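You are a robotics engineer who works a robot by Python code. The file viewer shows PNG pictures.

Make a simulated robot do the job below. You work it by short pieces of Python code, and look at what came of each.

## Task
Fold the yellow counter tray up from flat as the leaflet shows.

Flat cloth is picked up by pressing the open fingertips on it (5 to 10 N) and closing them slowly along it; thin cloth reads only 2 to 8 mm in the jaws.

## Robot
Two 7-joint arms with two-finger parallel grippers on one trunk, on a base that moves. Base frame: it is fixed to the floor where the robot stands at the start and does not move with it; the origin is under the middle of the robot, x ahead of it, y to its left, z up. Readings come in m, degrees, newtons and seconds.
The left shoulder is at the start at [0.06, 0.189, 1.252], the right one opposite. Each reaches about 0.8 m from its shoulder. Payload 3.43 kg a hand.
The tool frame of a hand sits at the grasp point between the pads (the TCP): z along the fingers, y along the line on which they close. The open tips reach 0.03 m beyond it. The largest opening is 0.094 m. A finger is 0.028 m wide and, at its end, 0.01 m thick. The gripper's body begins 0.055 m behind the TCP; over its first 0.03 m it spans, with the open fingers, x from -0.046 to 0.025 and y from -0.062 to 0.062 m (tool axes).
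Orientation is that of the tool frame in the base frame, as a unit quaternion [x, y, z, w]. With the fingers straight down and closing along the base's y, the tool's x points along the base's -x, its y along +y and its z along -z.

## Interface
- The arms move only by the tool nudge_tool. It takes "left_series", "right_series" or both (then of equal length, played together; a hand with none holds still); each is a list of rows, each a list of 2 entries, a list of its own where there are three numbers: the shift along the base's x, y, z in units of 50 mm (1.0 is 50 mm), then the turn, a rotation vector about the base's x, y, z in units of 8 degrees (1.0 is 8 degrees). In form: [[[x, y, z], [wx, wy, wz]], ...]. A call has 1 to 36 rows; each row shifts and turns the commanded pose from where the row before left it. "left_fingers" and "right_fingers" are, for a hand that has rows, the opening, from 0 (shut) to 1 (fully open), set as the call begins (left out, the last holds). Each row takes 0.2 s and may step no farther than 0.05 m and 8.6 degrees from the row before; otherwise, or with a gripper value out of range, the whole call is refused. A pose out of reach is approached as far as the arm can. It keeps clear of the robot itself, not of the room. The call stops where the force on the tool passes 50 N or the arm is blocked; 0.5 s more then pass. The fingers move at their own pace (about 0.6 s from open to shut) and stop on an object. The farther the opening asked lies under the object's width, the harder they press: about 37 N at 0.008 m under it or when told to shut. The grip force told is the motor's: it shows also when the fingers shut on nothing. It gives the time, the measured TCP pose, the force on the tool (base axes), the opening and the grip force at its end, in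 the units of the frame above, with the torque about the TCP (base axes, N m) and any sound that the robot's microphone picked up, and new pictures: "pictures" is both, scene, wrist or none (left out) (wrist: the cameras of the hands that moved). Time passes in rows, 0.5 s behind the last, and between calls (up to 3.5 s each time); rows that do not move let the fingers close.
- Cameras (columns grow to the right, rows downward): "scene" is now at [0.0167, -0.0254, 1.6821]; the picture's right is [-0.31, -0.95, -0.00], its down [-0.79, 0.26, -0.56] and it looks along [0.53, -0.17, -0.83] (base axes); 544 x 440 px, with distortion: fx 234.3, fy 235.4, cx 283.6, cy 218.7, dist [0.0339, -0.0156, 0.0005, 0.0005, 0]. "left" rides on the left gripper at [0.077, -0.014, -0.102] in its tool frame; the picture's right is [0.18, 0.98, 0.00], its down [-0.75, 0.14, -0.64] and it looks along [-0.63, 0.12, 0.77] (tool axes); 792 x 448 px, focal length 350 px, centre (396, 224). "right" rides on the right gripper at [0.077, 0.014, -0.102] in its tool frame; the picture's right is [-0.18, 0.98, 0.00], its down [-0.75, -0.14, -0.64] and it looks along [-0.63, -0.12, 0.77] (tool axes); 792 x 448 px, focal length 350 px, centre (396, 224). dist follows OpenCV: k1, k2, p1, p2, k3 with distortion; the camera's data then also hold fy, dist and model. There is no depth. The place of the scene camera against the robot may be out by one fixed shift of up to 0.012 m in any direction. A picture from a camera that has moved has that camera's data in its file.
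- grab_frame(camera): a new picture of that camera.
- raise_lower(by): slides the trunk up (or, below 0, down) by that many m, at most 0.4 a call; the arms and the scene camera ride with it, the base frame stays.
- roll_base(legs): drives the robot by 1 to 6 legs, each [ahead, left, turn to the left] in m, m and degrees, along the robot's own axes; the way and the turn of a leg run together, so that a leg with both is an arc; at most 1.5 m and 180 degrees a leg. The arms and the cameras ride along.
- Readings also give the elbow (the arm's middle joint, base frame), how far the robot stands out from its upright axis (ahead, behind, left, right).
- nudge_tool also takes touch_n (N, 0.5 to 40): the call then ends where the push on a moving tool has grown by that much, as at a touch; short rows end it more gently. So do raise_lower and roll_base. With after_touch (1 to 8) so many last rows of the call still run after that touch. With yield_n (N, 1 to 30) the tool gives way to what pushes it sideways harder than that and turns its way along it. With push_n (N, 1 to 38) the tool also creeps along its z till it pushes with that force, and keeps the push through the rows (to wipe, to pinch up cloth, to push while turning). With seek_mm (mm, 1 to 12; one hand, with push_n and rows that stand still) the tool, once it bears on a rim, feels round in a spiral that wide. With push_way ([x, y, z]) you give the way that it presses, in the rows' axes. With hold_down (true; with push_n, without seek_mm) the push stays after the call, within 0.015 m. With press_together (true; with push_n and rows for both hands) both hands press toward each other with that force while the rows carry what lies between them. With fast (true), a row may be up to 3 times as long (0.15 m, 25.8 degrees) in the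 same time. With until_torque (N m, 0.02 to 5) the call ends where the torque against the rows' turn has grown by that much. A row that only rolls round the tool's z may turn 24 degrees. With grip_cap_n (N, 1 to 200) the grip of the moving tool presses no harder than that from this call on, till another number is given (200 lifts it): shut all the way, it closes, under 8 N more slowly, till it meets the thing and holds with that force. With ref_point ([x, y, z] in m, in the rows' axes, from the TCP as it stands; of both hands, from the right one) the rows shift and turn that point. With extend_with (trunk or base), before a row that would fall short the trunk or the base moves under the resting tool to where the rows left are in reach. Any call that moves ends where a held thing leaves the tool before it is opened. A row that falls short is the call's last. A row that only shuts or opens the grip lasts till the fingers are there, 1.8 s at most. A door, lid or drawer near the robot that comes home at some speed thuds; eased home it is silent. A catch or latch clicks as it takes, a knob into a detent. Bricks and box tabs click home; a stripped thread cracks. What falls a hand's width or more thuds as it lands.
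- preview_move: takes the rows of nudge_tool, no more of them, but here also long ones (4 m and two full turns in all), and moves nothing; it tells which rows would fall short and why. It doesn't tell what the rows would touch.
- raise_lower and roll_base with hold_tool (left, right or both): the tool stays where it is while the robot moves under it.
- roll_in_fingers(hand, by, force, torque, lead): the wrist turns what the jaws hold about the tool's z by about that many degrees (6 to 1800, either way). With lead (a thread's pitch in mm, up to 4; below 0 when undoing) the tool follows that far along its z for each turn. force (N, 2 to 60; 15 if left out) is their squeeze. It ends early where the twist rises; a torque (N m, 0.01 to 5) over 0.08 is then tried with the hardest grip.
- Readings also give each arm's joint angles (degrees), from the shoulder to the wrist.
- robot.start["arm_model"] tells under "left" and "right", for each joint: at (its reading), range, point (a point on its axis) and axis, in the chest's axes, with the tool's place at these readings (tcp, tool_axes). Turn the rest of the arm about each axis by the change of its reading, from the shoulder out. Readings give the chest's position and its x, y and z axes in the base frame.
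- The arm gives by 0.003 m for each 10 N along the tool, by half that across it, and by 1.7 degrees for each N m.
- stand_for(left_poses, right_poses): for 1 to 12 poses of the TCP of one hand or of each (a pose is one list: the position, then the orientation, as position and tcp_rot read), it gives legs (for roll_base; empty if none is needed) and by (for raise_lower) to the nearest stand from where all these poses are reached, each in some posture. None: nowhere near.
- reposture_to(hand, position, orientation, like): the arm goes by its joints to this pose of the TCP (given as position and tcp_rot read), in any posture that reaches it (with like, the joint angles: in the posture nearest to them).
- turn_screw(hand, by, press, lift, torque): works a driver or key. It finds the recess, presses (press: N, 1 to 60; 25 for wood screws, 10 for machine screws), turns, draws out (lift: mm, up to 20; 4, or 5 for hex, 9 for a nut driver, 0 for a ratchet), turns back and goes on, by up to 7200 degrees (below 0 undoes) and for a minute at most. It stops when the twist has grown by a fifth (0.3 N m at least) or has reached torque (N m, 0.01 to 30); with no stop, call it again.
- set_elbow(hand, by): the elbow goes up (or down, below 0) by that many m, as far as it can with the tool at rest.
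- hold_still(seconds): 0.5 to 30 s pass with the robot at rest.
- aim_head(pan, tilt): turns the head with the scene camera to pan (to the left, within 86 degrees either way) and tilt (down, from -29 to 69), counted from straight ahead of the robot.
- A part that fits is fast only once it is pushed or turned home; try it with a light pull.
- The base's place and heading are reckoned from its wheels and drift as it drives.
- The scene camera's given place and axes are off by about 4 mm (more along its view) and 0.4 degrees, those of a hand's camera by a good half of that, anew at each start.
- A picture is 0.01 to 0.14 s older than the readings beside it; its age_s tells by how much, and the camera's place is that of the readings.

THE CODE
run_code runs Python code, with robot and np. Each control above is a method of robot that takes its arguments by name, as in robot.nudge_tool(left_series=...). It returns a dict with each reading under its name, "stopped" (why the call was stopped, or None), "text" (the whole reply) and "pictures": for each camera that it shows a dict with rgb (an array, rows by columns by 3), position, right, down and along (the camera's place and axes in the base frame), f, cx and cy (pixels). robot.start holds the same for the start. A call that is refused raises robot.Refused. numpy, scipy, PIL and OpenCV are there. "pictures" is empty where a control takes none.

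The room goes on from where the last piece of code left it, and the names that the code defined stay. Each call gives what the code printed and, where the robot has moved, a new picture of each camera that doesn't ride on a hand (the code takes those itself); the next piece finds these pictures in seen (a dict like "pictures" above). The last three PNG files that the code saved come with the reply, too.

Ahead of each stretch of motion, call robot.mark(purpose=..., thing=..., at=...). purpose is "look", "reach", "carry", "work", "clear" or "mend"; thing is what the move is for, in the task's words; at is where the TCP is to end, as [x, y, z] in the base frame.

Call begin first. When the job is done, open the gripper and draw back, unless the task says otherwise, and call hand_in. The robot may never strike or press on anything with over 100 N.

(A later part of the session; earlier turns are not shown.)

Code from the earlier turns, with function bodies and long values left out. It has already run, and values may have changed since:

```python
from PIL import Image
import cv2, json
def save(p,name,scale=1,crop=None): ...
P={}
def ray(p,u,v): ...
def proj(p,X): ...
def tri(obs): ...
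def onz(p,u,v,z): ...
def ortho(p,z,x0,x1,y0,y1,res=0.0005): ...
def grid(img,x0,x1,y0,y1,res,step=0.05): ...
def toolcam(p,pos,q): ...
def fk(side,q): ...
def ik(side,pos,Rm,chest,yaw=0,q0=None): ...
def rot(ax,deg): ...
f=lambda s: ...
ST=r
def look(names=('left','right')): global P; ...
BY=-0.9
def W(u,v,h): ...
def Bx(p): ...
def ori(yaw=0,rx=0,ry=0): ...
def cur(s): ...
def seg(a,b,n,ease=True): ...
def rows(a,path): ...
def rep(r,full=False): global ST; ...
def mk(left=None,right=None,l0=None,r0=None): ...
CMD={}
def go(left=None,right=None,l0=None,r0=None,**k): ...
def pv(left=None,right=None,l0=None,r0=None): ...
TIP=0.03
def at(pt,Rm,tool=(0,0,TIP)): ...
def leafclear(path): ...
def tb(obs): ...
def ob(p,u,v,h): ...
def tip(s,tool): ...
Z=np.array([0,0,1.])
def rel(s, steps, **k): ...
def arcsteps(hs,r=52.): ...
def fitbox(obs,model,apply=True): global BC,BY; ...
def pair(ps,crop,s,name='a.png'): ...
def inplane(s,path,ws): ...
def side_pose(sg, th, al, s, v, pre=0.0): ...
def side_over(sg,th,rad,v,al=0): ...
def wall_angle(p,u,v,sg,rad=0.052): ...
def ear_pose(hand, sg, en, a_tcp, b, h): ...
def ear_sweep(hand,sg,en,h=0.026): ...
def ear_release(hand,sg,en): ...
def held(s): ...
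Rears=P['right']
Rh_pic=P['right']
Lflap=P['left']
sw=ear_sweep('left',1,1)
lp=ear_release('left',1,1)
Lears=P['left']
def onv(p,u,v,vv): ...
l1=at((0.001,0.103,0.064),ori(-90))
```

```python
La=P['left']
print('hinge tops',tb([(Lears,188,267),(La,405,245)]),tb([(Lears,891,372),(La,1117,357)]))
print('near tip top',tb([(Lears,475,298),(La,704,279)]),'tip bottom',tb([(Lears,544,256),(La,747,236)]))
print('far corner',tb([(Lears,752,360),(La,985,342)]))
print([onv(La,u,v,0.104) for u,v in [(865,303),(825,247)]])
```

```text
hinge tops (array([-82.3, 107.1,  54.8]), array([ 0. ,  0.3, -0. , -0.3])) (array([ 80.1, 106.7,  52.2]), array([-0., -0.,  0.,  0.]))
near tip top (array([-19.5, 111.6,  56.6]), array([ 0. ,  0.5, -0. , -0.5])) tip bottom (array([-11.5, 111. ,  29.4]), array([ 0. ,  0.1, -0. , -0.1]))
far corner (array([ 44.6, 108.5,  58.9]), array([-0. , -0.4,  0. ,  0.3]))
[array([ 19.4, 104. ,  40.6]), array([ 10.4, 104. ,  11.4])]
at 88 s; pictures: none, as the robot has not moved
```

```python
robot.mark(purpose="work",thing="press the left ears down to stand the side walls upright",at=at((0,0.105,0.048),ori(-90))[0].tolist())
rel('left',[(0,1.5,-5),(0,0,-3.7)])
print(tip('left',(0,0,TIP)))
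if ST['left_force'][2]<10:
    rel('left',[(0,0,-2.4)],left_fingers=0.073/0.094)
    print(tip('left',(0,0,TIP)))
look()
```

```text
t 88.8 stopped: None ["left joints allow a turn about the tool's z of: [110.0, -230.0]"]
  l box [  1.7 103.5  85.9] z [ 0.  0. -1.] y [ 1.    -0.006  0.   ] F [0.4, -0.9, 3.7] T [-0.01, -0.02, 0.02] w 0.0841 0.0 q [-26  56  25  78   0  22 -62]
  r box [  3.2 -55.   30.6] z [ 0.004 -0.001 -1.   ] y [-1.    -0.005 -0.004] F [0.9, -0.4, 11.1] T [-0.02, 0.2, 0.04] w 0.0501 0.1 q [ -5  67  16  87   0  10 -88]
[  1.7 103.5  55.9]
t 89.3 stopped: None ["left joints allow a turn about the tool's z of: [110.0, -230.0]"]
  l box [  2.4 104.   86. ] z [ 0.003 -0.    -1.   ] y [ 1.    -0.006  0.003] F [0.0, 0.8, 6.7] T [0.0, -0.01, 0.0] w 0.0727 0.0 q [-26  56  25  77   0  21 -62]
  r box [  3.2 -54.9  30.6] z [ 0.004 -0.001 -1.   ] y [-1.    -0.005 -0.004] F [0.3, -1.7, 12.7] T [-0.03, 0.2, 0.01] w 0.0501 0.1 q [ -5  67  16  87   0  10 -88]
[  2.4 104.   56. ]
at 89 s; pictures: scene, l.png, r.png
```

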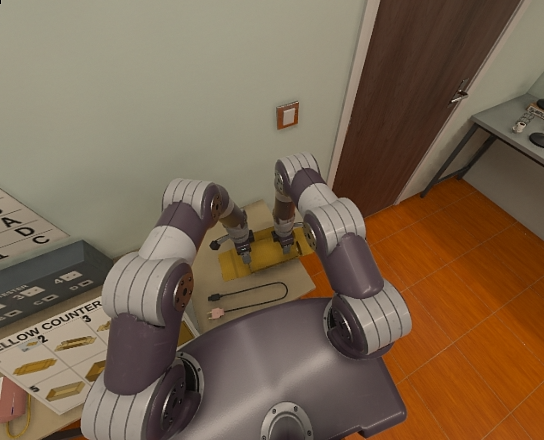

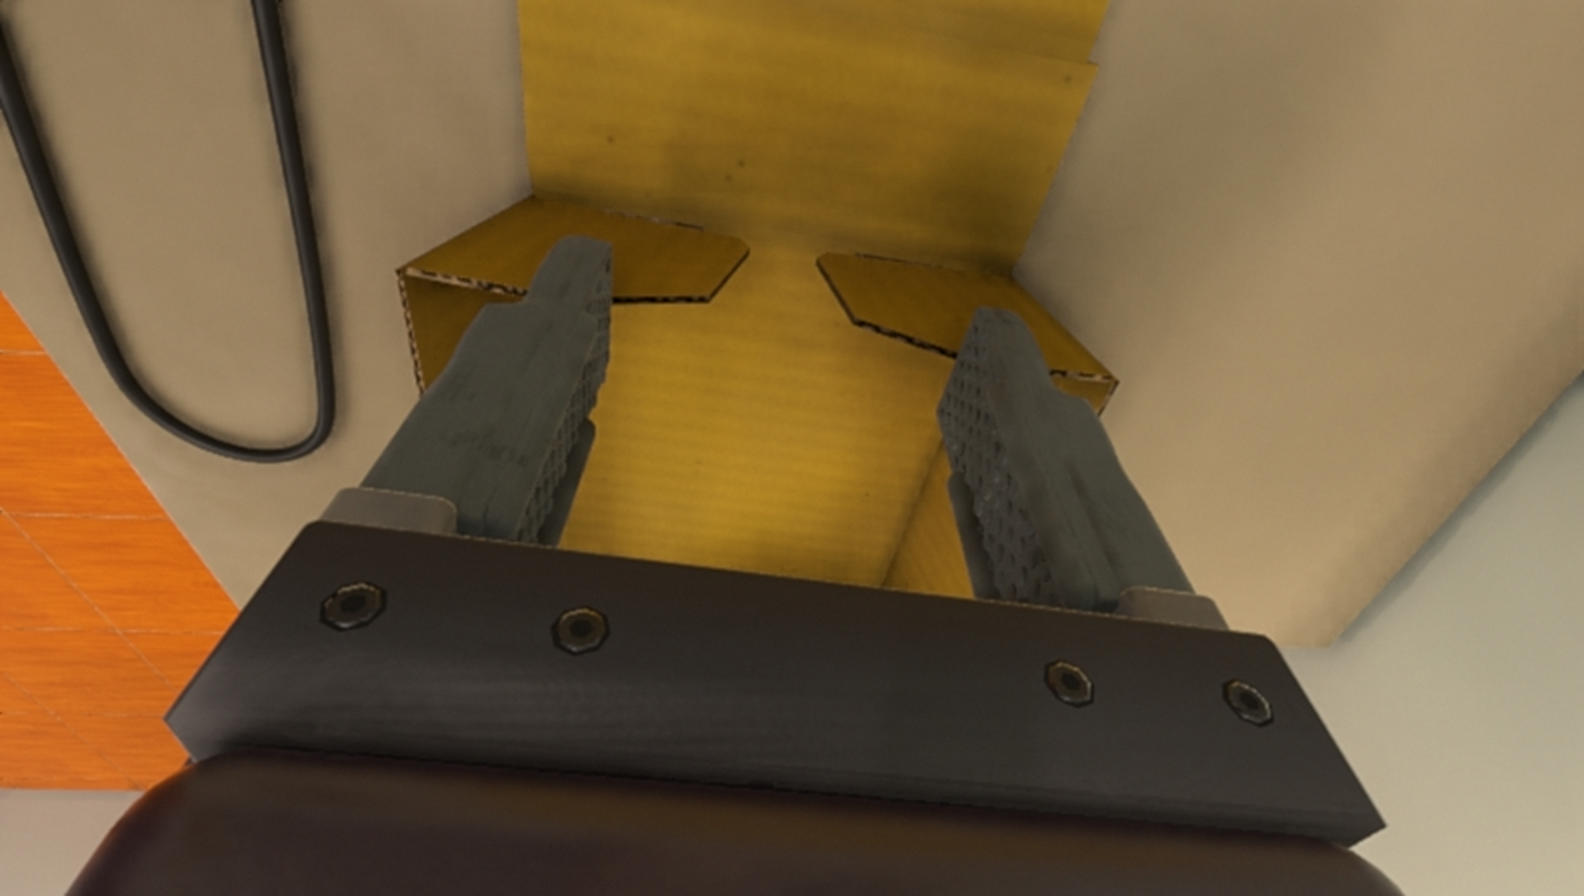

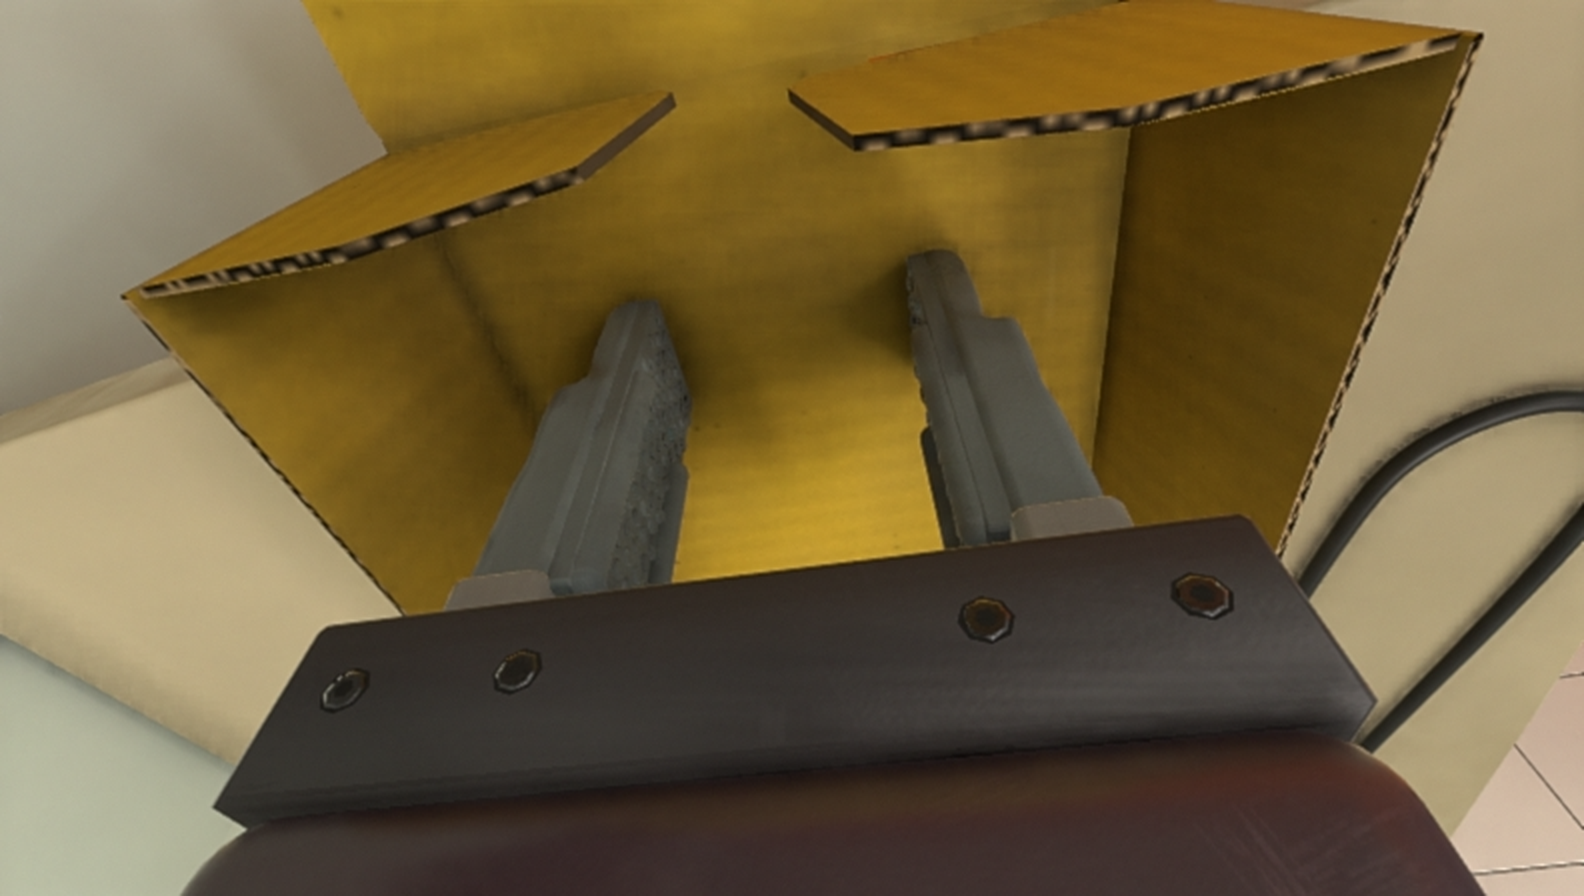

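```python
rel('left',[(-0.5,0,-1.3),(-0.5,0,-1.3),(-0.5,0,-1.5),(-0.3,0,-1.6),(0,0,-1.7),(0,0,-0.6),(0,0,0)],left_fingers=0.049/0.094,grip_cap_n=8)
print(tip('left',(0,0,TIP)))
look()
```

```text
t 90.8 stopped: None ["left joints allow a turn about the tool's z of: [110.0, -230.0]"]
  l box [ -0.1 104.   80.9] z [ 0.006 -0.    -1.   ] y [ 1.    -0.006  0.006] F [0.9, 2.4, 14.7] T [0.05, 0.04, 0.01] w 0.0495 0.1 q [-26  56  26  77   0  21 -62]
  r box [  3.1 -54.9  30.6] z [ 0.004 -0.001 -1.   ] y [-1.    -0.005 -0.004] F [0.7, -1.9, 12.1] T [-0.03, 0.22, -0.01] w 0.0501 0.1 q [ -5  68  16  87   0  10 -87]
[  0.1 104.   50.9]
at 91 s; pictures: scene, l.png, r.png
```

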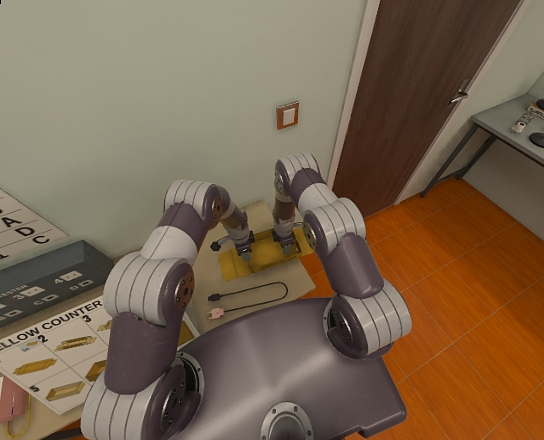

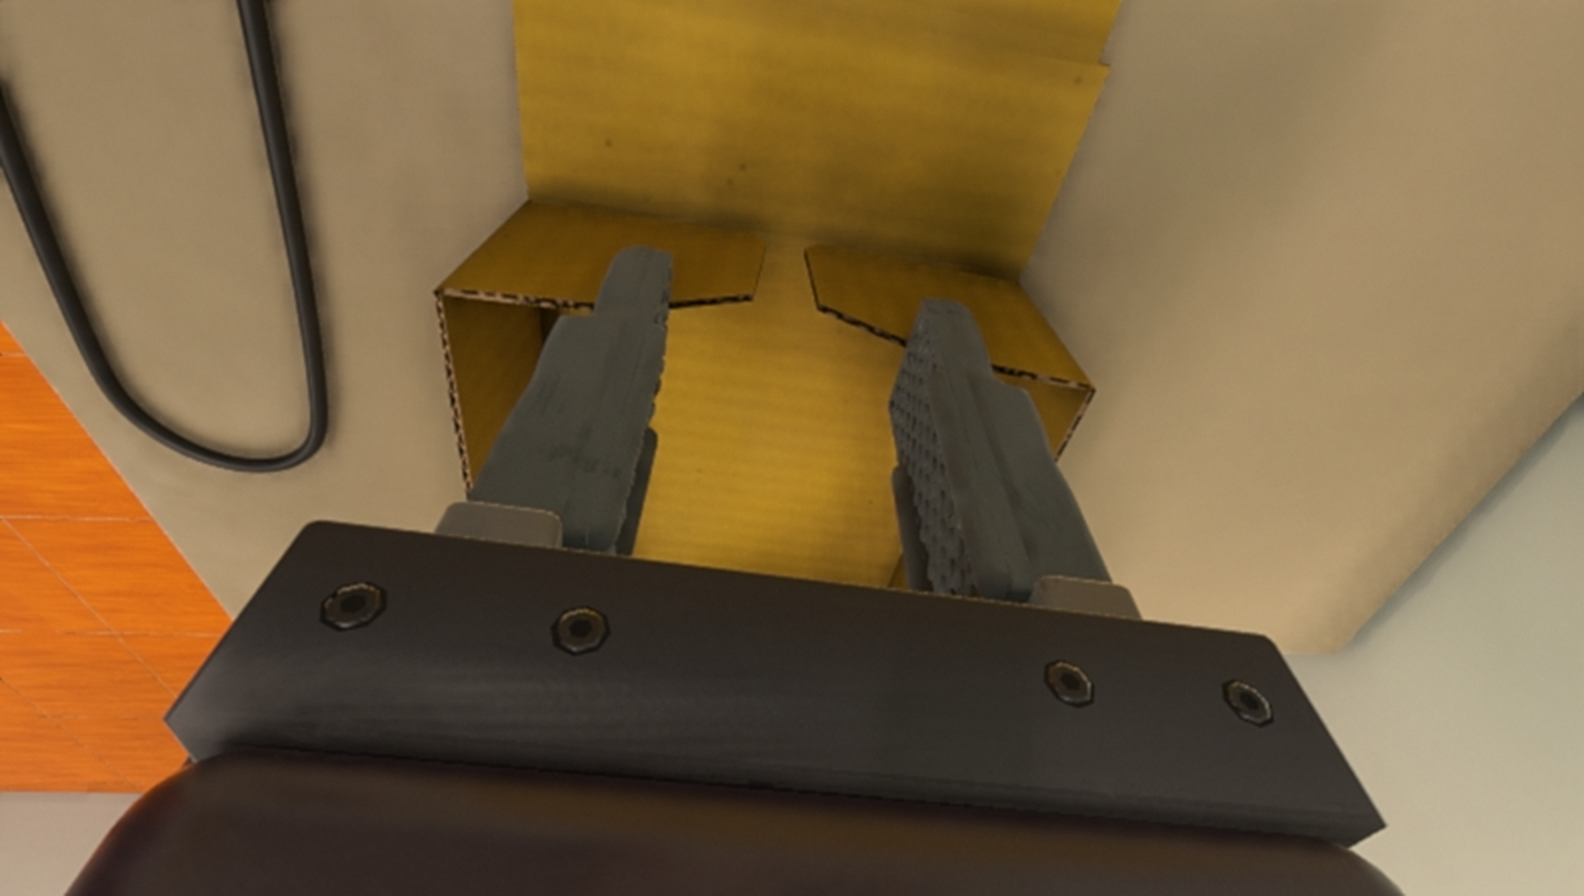

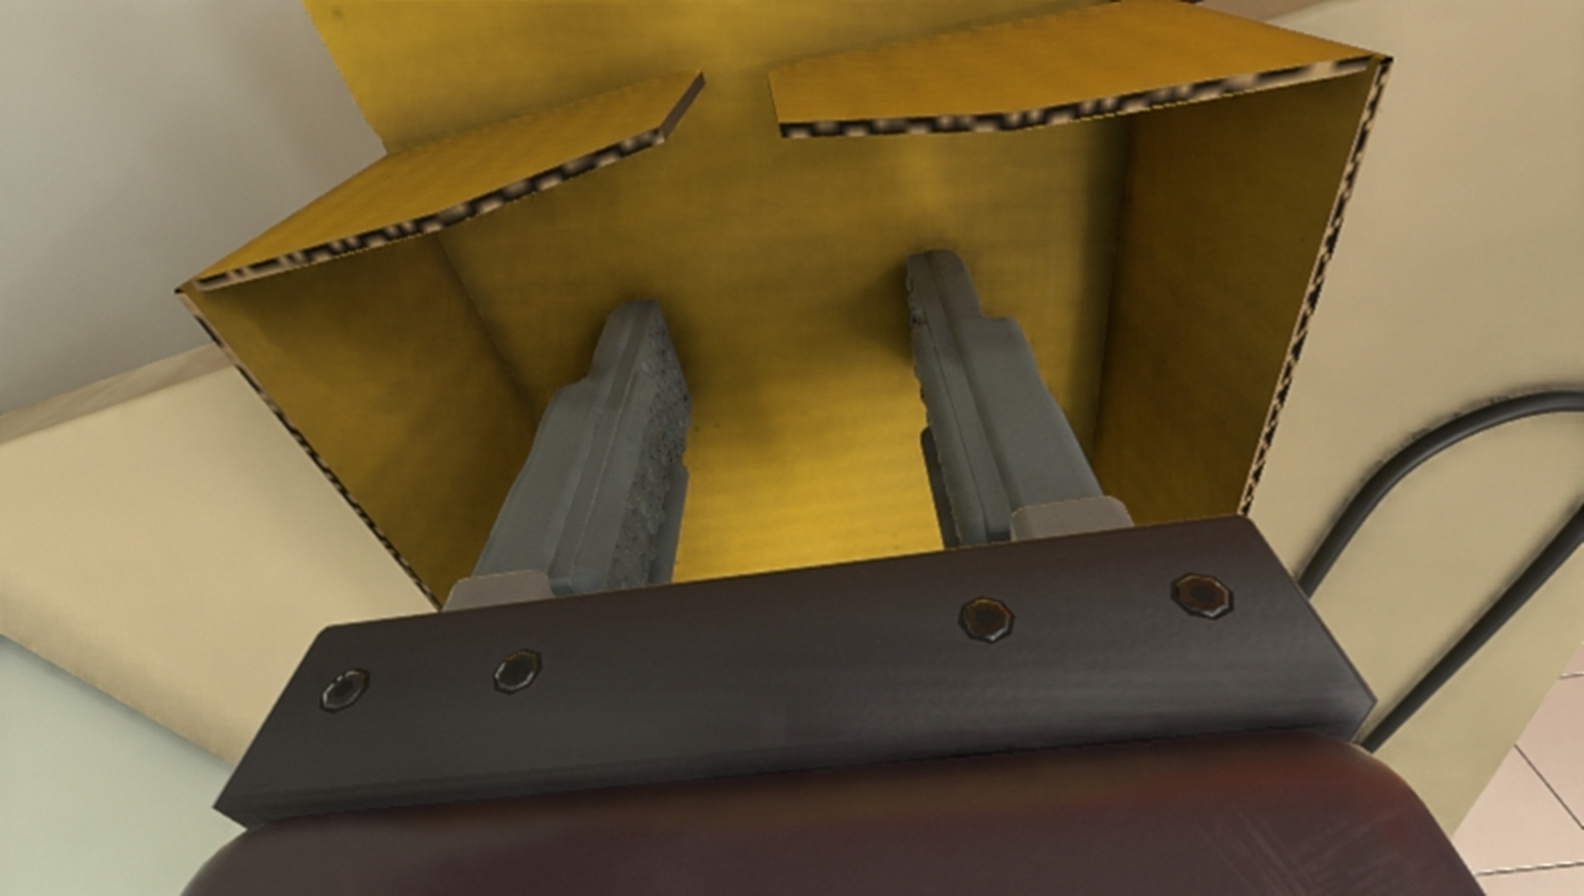

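```python
print(wall_angle(P['right'],1388,60,-1),wall_angle(P['right'],180,290,1))
rel('left',[(0,0,-0.4),(0,0,-0.4),(0,0,-0.3),(0,0,0)],left_fingers=0.041/0.094)
print(tip('left',(0,0,TIP)))
look()
```

```text
[(87.2, -106.1), (-16.9, -84.3)] [(84.2, -105.4), (8.4, -90.7)]
t 92.0 stopped: None ["left joints allow a turn about the tool's z of: [110.0, -230.0]"]
  l box [  0.9 104.2  78.5] z [ 0.003  0.003 -1.   ] y [ 1.    -0.006  0.003] F [0.8, 0.1, 11.4] T [0.0, 0.01, 0.01] w 0.0412 0.1 q [-26  57  26  77   0  21 -62]
  r box [  3.1 -54.9  30.6] z [ 0.003 -0.    -1.   ] y [-1.    -0.002 -0.003] F [-0.2, -0.3, 11.3] T [-0.02, 0.24, 0.01] w 0.0501 0.0 q [ -5  67  16  87   0  10 -88]
[  0.9 104.3  48.5]
at 92 s; pictures: scene, l.png, r.png
```

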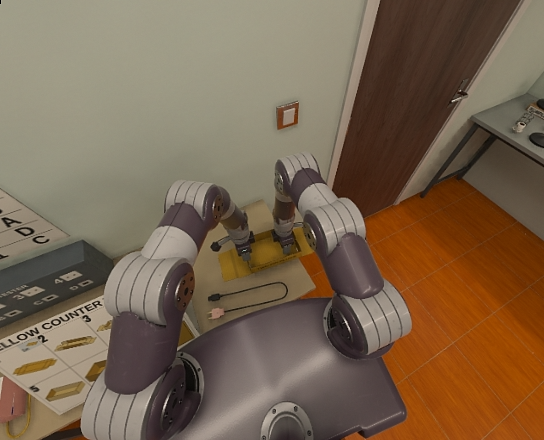

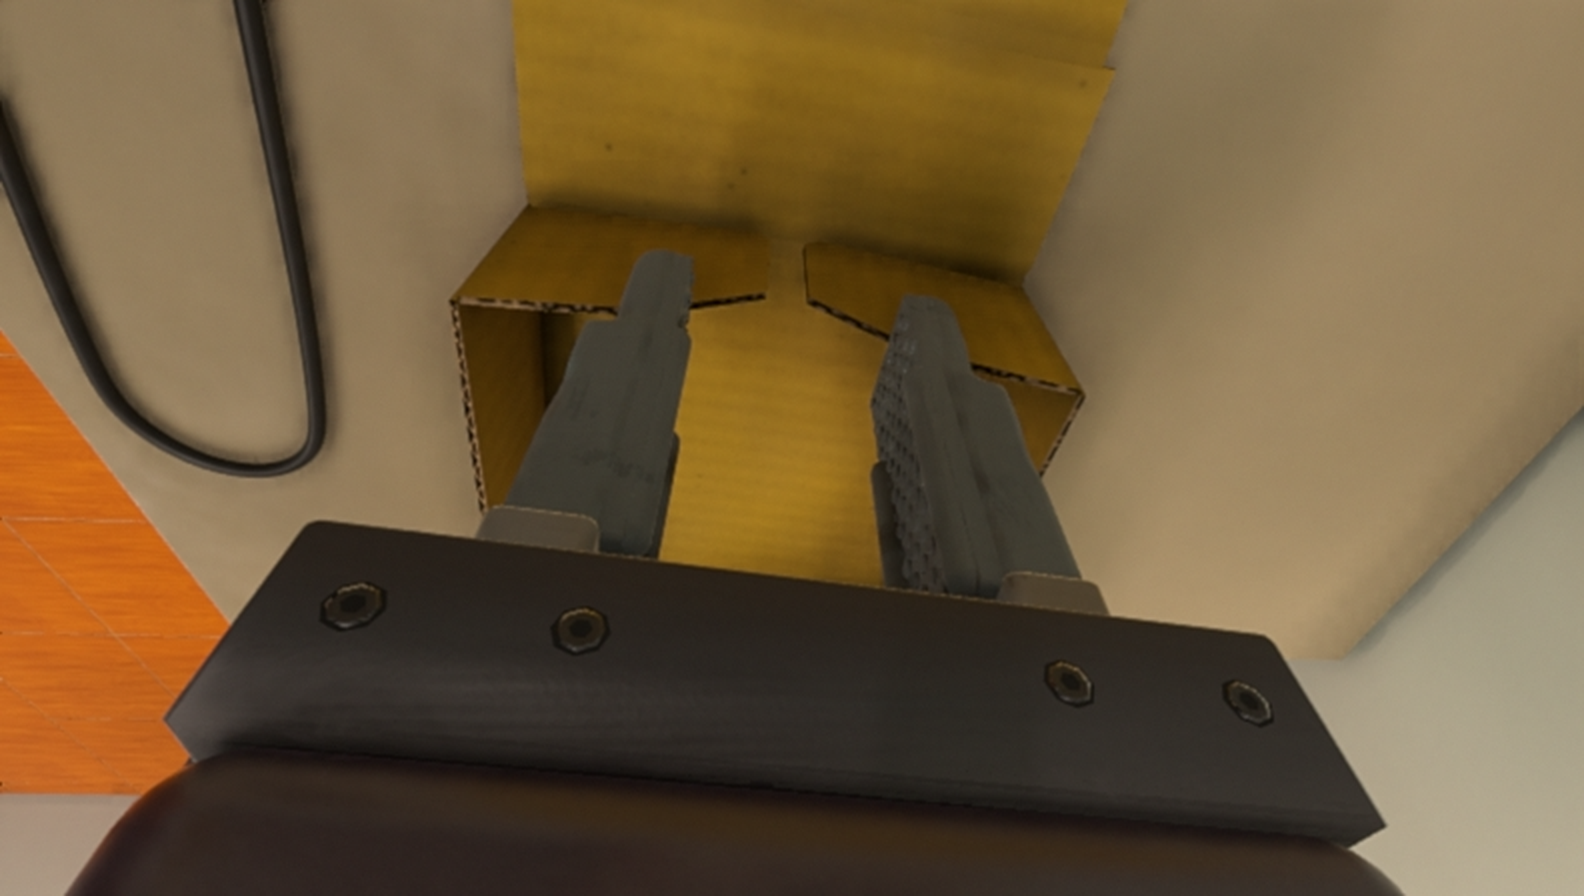

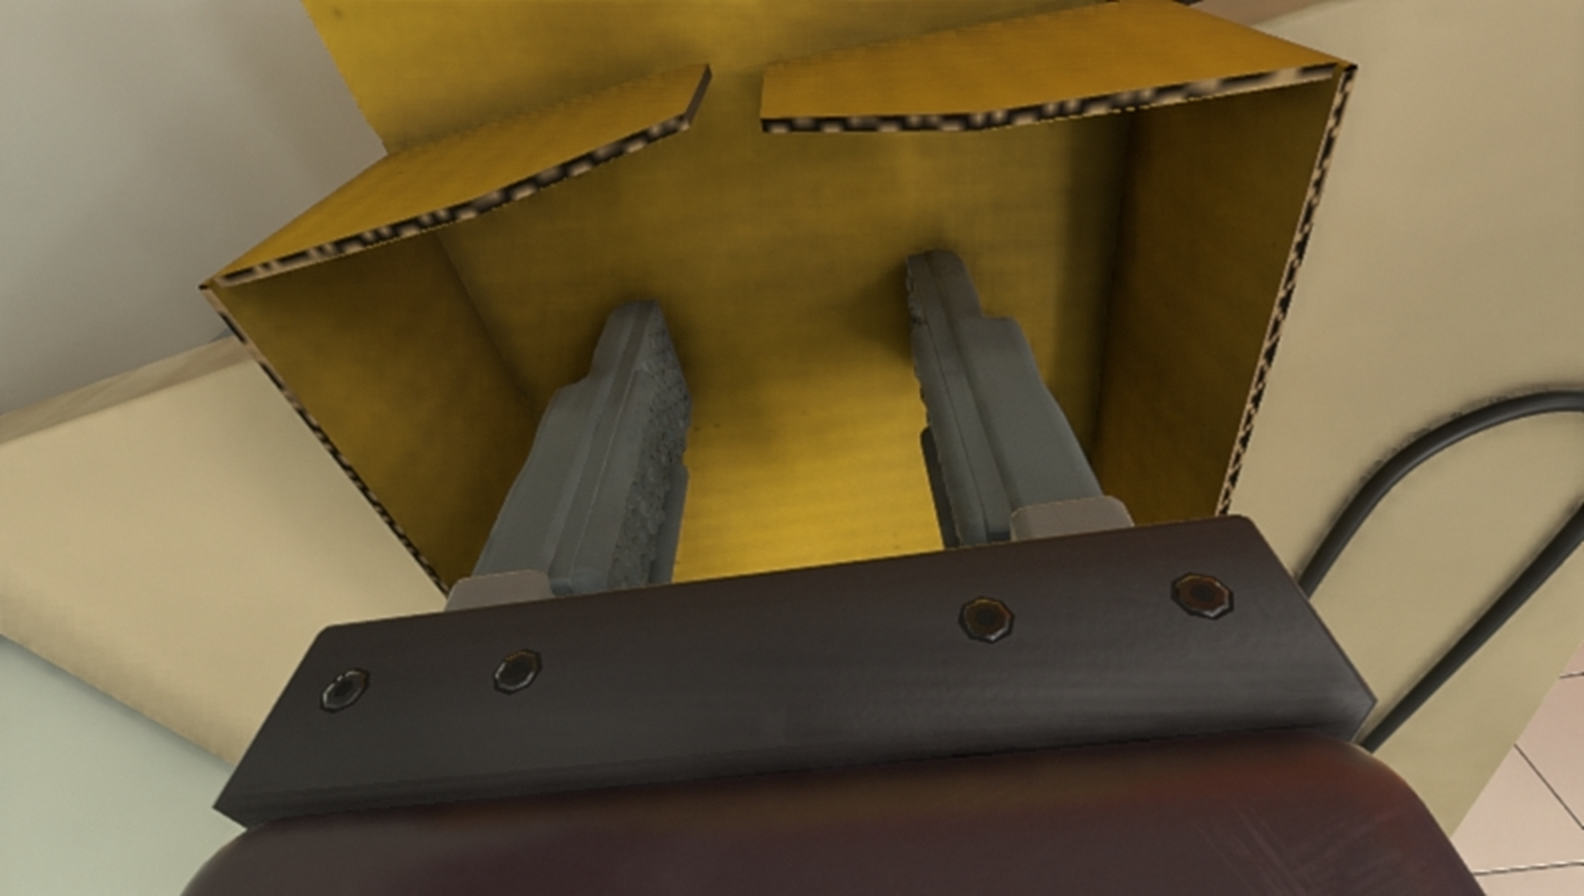

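```python
print(wall_angle(P['right'],1352,67,-1),wall_angle(P['right'],204,287,1),ob(P['right'],763,125,0.0345),ob(P['right'],689,122,0.0345))
WE=0.030
def end_pose(en,b,h,al,ref,w=WE,u=0.0):
    # ref 'lead': back corner of the leading (inner) finger; 'trail': pad tip of the trailing (outer) finger; 'mid'
    y={'lead':w/2+0.010,'trail':-w/2,'mid':0}[ref]*(-en)
    return at((u,en*(0.106-b),h),ori(0,rx=-en*al),(0,y,TIP))
def scoop(en,th,al,s=0.019,r=0.107):
    t,a=np.radians(th),np.radians(al)
    return end_pose(en,-r*np.cos(t)+s*np.sin(a),r*np.sin(t)-0.0015-s*np.cos(a),al,'lead')
def polar(en,r,th,al): return end_pose(en,-r*np.cos(np.radians(th)),r*np.sin(np.radians(th)),al,'lead')
r0=held('right')
up=at((0,-0.06,0.066),ori(80)); p0=end_pose(-1,-0.120,0.008,30,'lead')
ap=seg(r0,up,3,False); mid=seg(up,p0,12,False)
ap+=[(p+Z*0.03*np.sin(np.pi*(i+1)/12),Rm) for i,(p,Rm) in enumerate(mid)]
ap+=[end_pose(-1,-0.113,-0.008,30,'lead'),end_pose(-1,-0.103,-0.020,30,'lead')]
stA=[scoop(-1,th,30,0.019,r) for th,r in [(3,.107),(12,.1065),(23,.106),(35,.105),(47,.104)]]+[polar(-1,r,th,al) for r,th,al in [(0.084,57,30),(0.079,71,29),(0.075,85,27)]]+[end_pose(-1,0.008,0.073,25,'lead')]
for p,Rm in ap[2:]+stA: print((Bx(p+Rm@np.array([0,0.025,TIP]))*1000).round(0),(Bx(p+Rm@np.array([0,-0.025,TIP]))*1000).round(0))
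pv(right=ap+stA,r0=r0)
```

```text
[(91.0, -106.0), (-23.9, -82.2)] [(88.1, -105.3), (2.1, -88.5)] [  -3.5 -106.9   34.5] [   6.  -109.    34.5]
[-25. -56.  66.] [ 25. -64.  66.]
[-25. -69.  69.] [ 23. -83.  67.]
[-25. -82.  71.] [  21. -101.   67.]
[-24. -95.  72.] [  20. -119.   66.]
[ -23. -108.   72.] [  17. -137.   64.]
[ -21. -122.   70.] [  15. -154.   59.]
[ -19. -135.   66.] [  13. -172.   53.]
[ -16. -150.   61.] [  11. -189.   45.]
[ -14. -164.   53.] [   9. -205.   36.]
[ -11. -179.   44.] [   6. -222.   24.]
[  -7. -194.   33.] [   4. -238.   11.]
[  -4. -210.   21.] [   2. -254.   -3.]
[  -0. -226.    8.] [   0. -269.  -17.]
[   0. -219.   -8.] [   0. -262.  -33.]
[   0. -209.  -20.] [   0. -252.  -45.]
[  -0. -203.  -12.] [  -0. -247.  -37.]
[   0. -201.    4.] [   0. -244.  -21.]
[  -0. -194.   23.] [   0. -237.   -2.]
[  -0. -183.   42.] [   0. -226.   17.]
[   0. -167.   58.] [   0. -211.   33.]
[  -0. -152.   70.] [  -0. -195.   45.]
[  -0. -132.   75.] [   0. -175.   50.]
[  -0. -113.   75.] [  -0. -157.   52.]
[ -0. -98.  73.] [  -0. -143.   52.]
every row is in reach
at 92 s; pictures: scene
```

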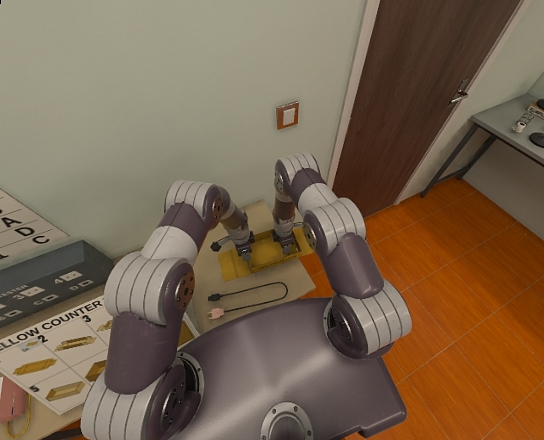

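```python
robot.mark(purpose="reach",thing="right end wall",at=ap[-1][0].tolist())
go(right=ap,r0=r0,right_fingers=WE/0.094)
print(tip('right',(0,0.025,TIP)))
look(('right',)); save(P['right'],'a.png',2)
robot.mark(purpose="work",thing="fold the right end wall up",at=stA[4][0].tolist())
go(right=stA[:5])
print(tip('right',(0,0.025,TIP)))
look()
```

```text
t 95.8 stopped: None ["right joints allow a turn about the tool's z of: [230.0, -110.0]"]
  l box [ -0.2 103.3  77.5] z [ 0.003  0.003 -1.   ] y [ 1.    -0.006  0.003] F [0.1, 0.9, 10.9] T [0.05, -0.03, -0.01] w 0.0412 0.1 q [-26  57  26  77   0  21 -62]
  r box [  -1.5 -246.2   -7. ] z [-0.002  0.497 -0.868] y [0.006 0.868 0.497] F [-0.4, -0.7, -0.2] T [-0.04, -0.03, 0.02] w 0.0299 0.0 q [ 33  92   4  55  31  51 -60]
[  -1.4 -209.6  -20.6]
t 97.2 stopped: None ["right joints allow a turn about the tool's z of: [230.0, -110.0]"]
  l box [ -0.1 103.2  77.4] z [ 0.003 -0.    -1.   ] y [ 1.    -0.006  0.003] F [-0.8, -0.4, 11.8] T [-0.02, -0.02, 0.02] w 0.0411 0.1 q [-26  57  26  77   0  21 -62]
  r box [  -0.9 -205.9   71.8] z [ 0.007  0.5   -0.866] y [-0.009  0.866  0.5  ] F [-0.5, -2.3, 1.8] T [0.0, 0.0, -0.03] w 0.0301 0.2 q [ 29  72  11  74  37  46 -63]
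[  -1.  -169.2   58.3]
at 97 s; pictures: scene, a.png, l.png, r.png
```

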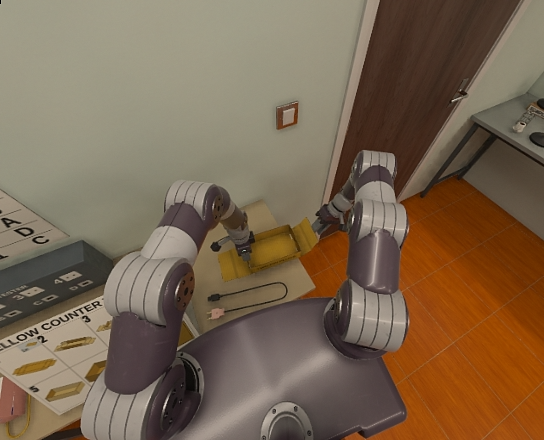

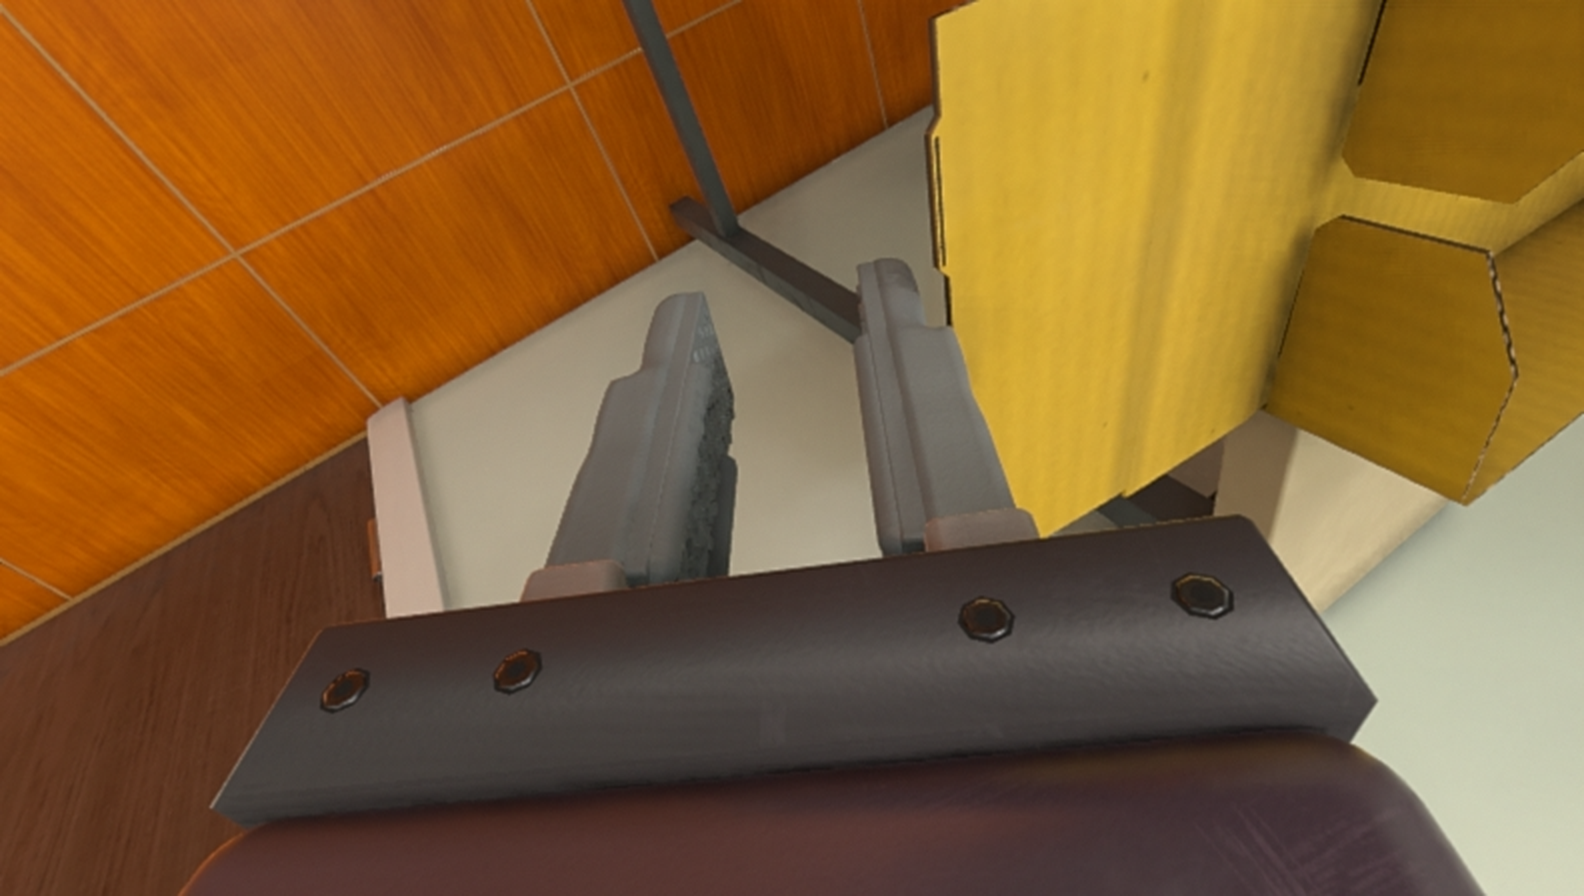

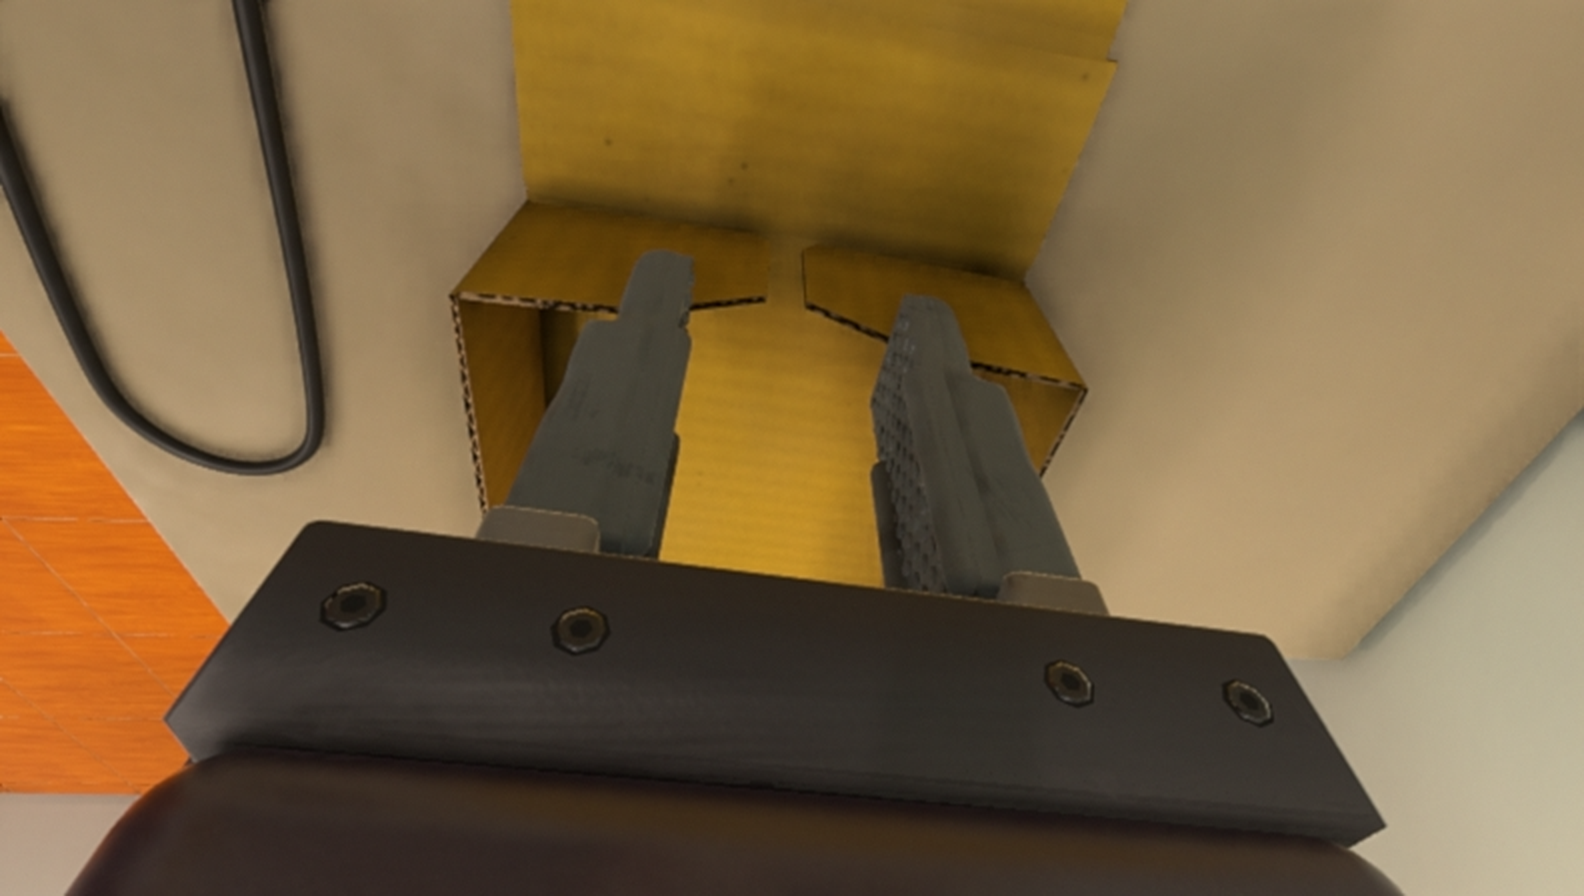

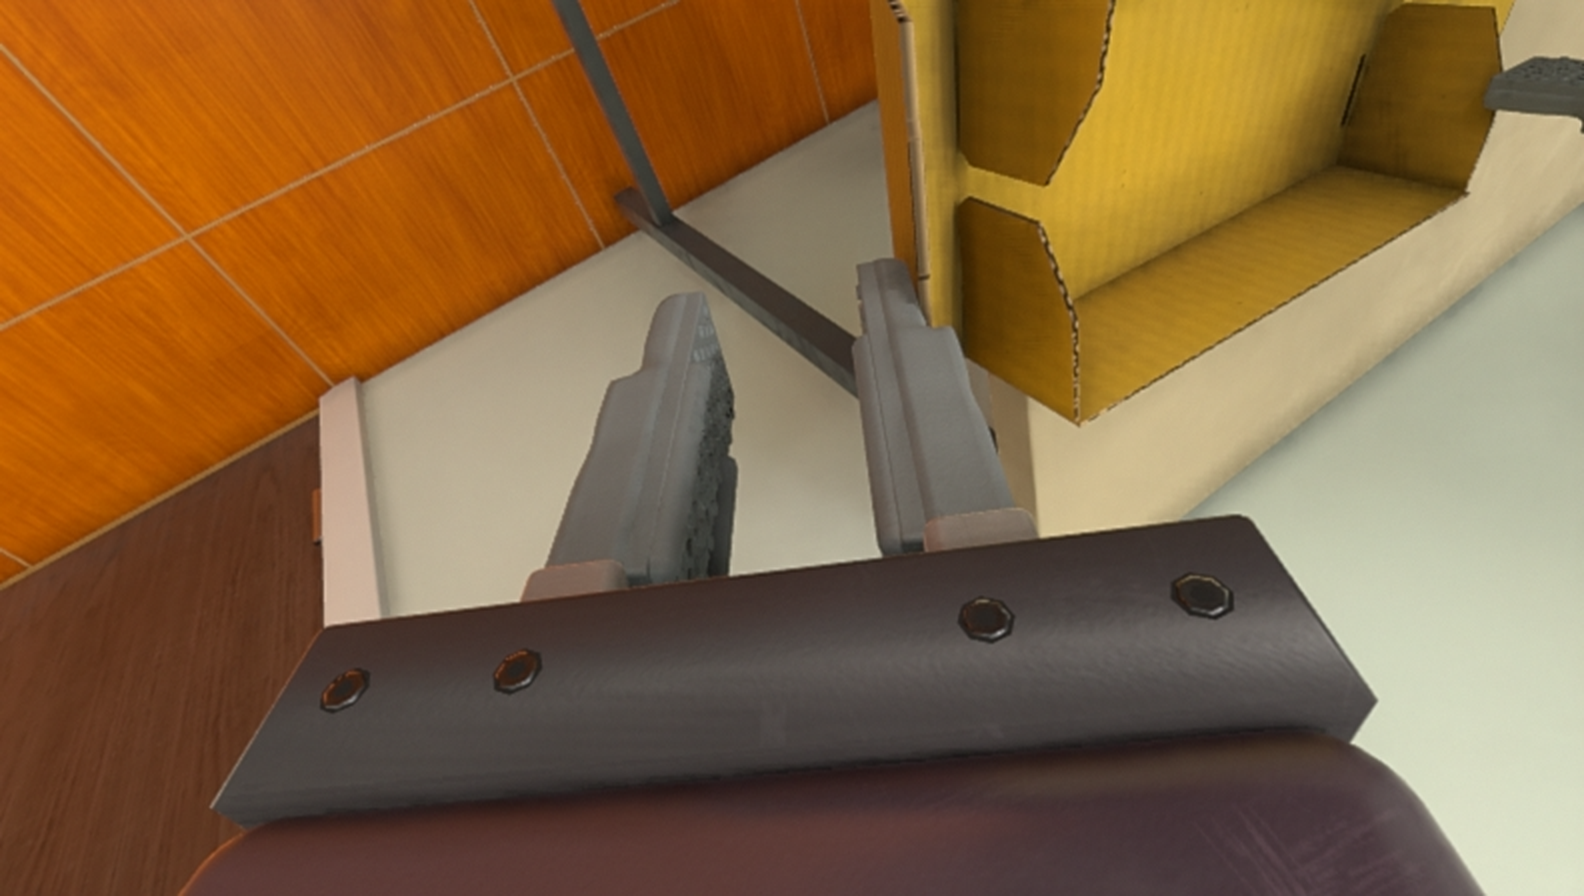

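```python
def onu(p,u,v,uu):
    o,d=ray(p,u/2,v/2); o=Bx(o); d=rot('z',BY).T@d; return ((o+d*(uu-o[0])/d[0])*1000).round(1)
Rp=P['right']
print(onu(Rp,907,20,-0.0615),onu(Rp,915,140,-0.047),onu(Rp,923,277,-0.0235))
save(Rp,'a.png',7,(400,0,580,220))
save(seen['scene'],'b.png',10,(240,190,360,290))
def draw(p,lines,name='c.png',s=2):
    im=cv2.resize(p['rgb'],None,fx=s,fy=s,interpolation=cv2.INTER_CUBIC)
    for ln in lines:
        uv=proj(p,np.array([W(*x) for x in ln]))*s
        for i in range(len(uv)-1): cv2.line(im,tuple(uv[i].round().astype(int).tolist()),tuple(uv[i+1].round().astype(int).tolist()),(0,0,255),1,cv2.LINE_AA)
    Image.fromarray(im).save(name)
```

```text
[ -61.5 -185.6   85.8] [ -47.  -184.8   84.8] [ -23.5 -181.5   80.1]
at 97 s; pictures: a.png, b.png
```

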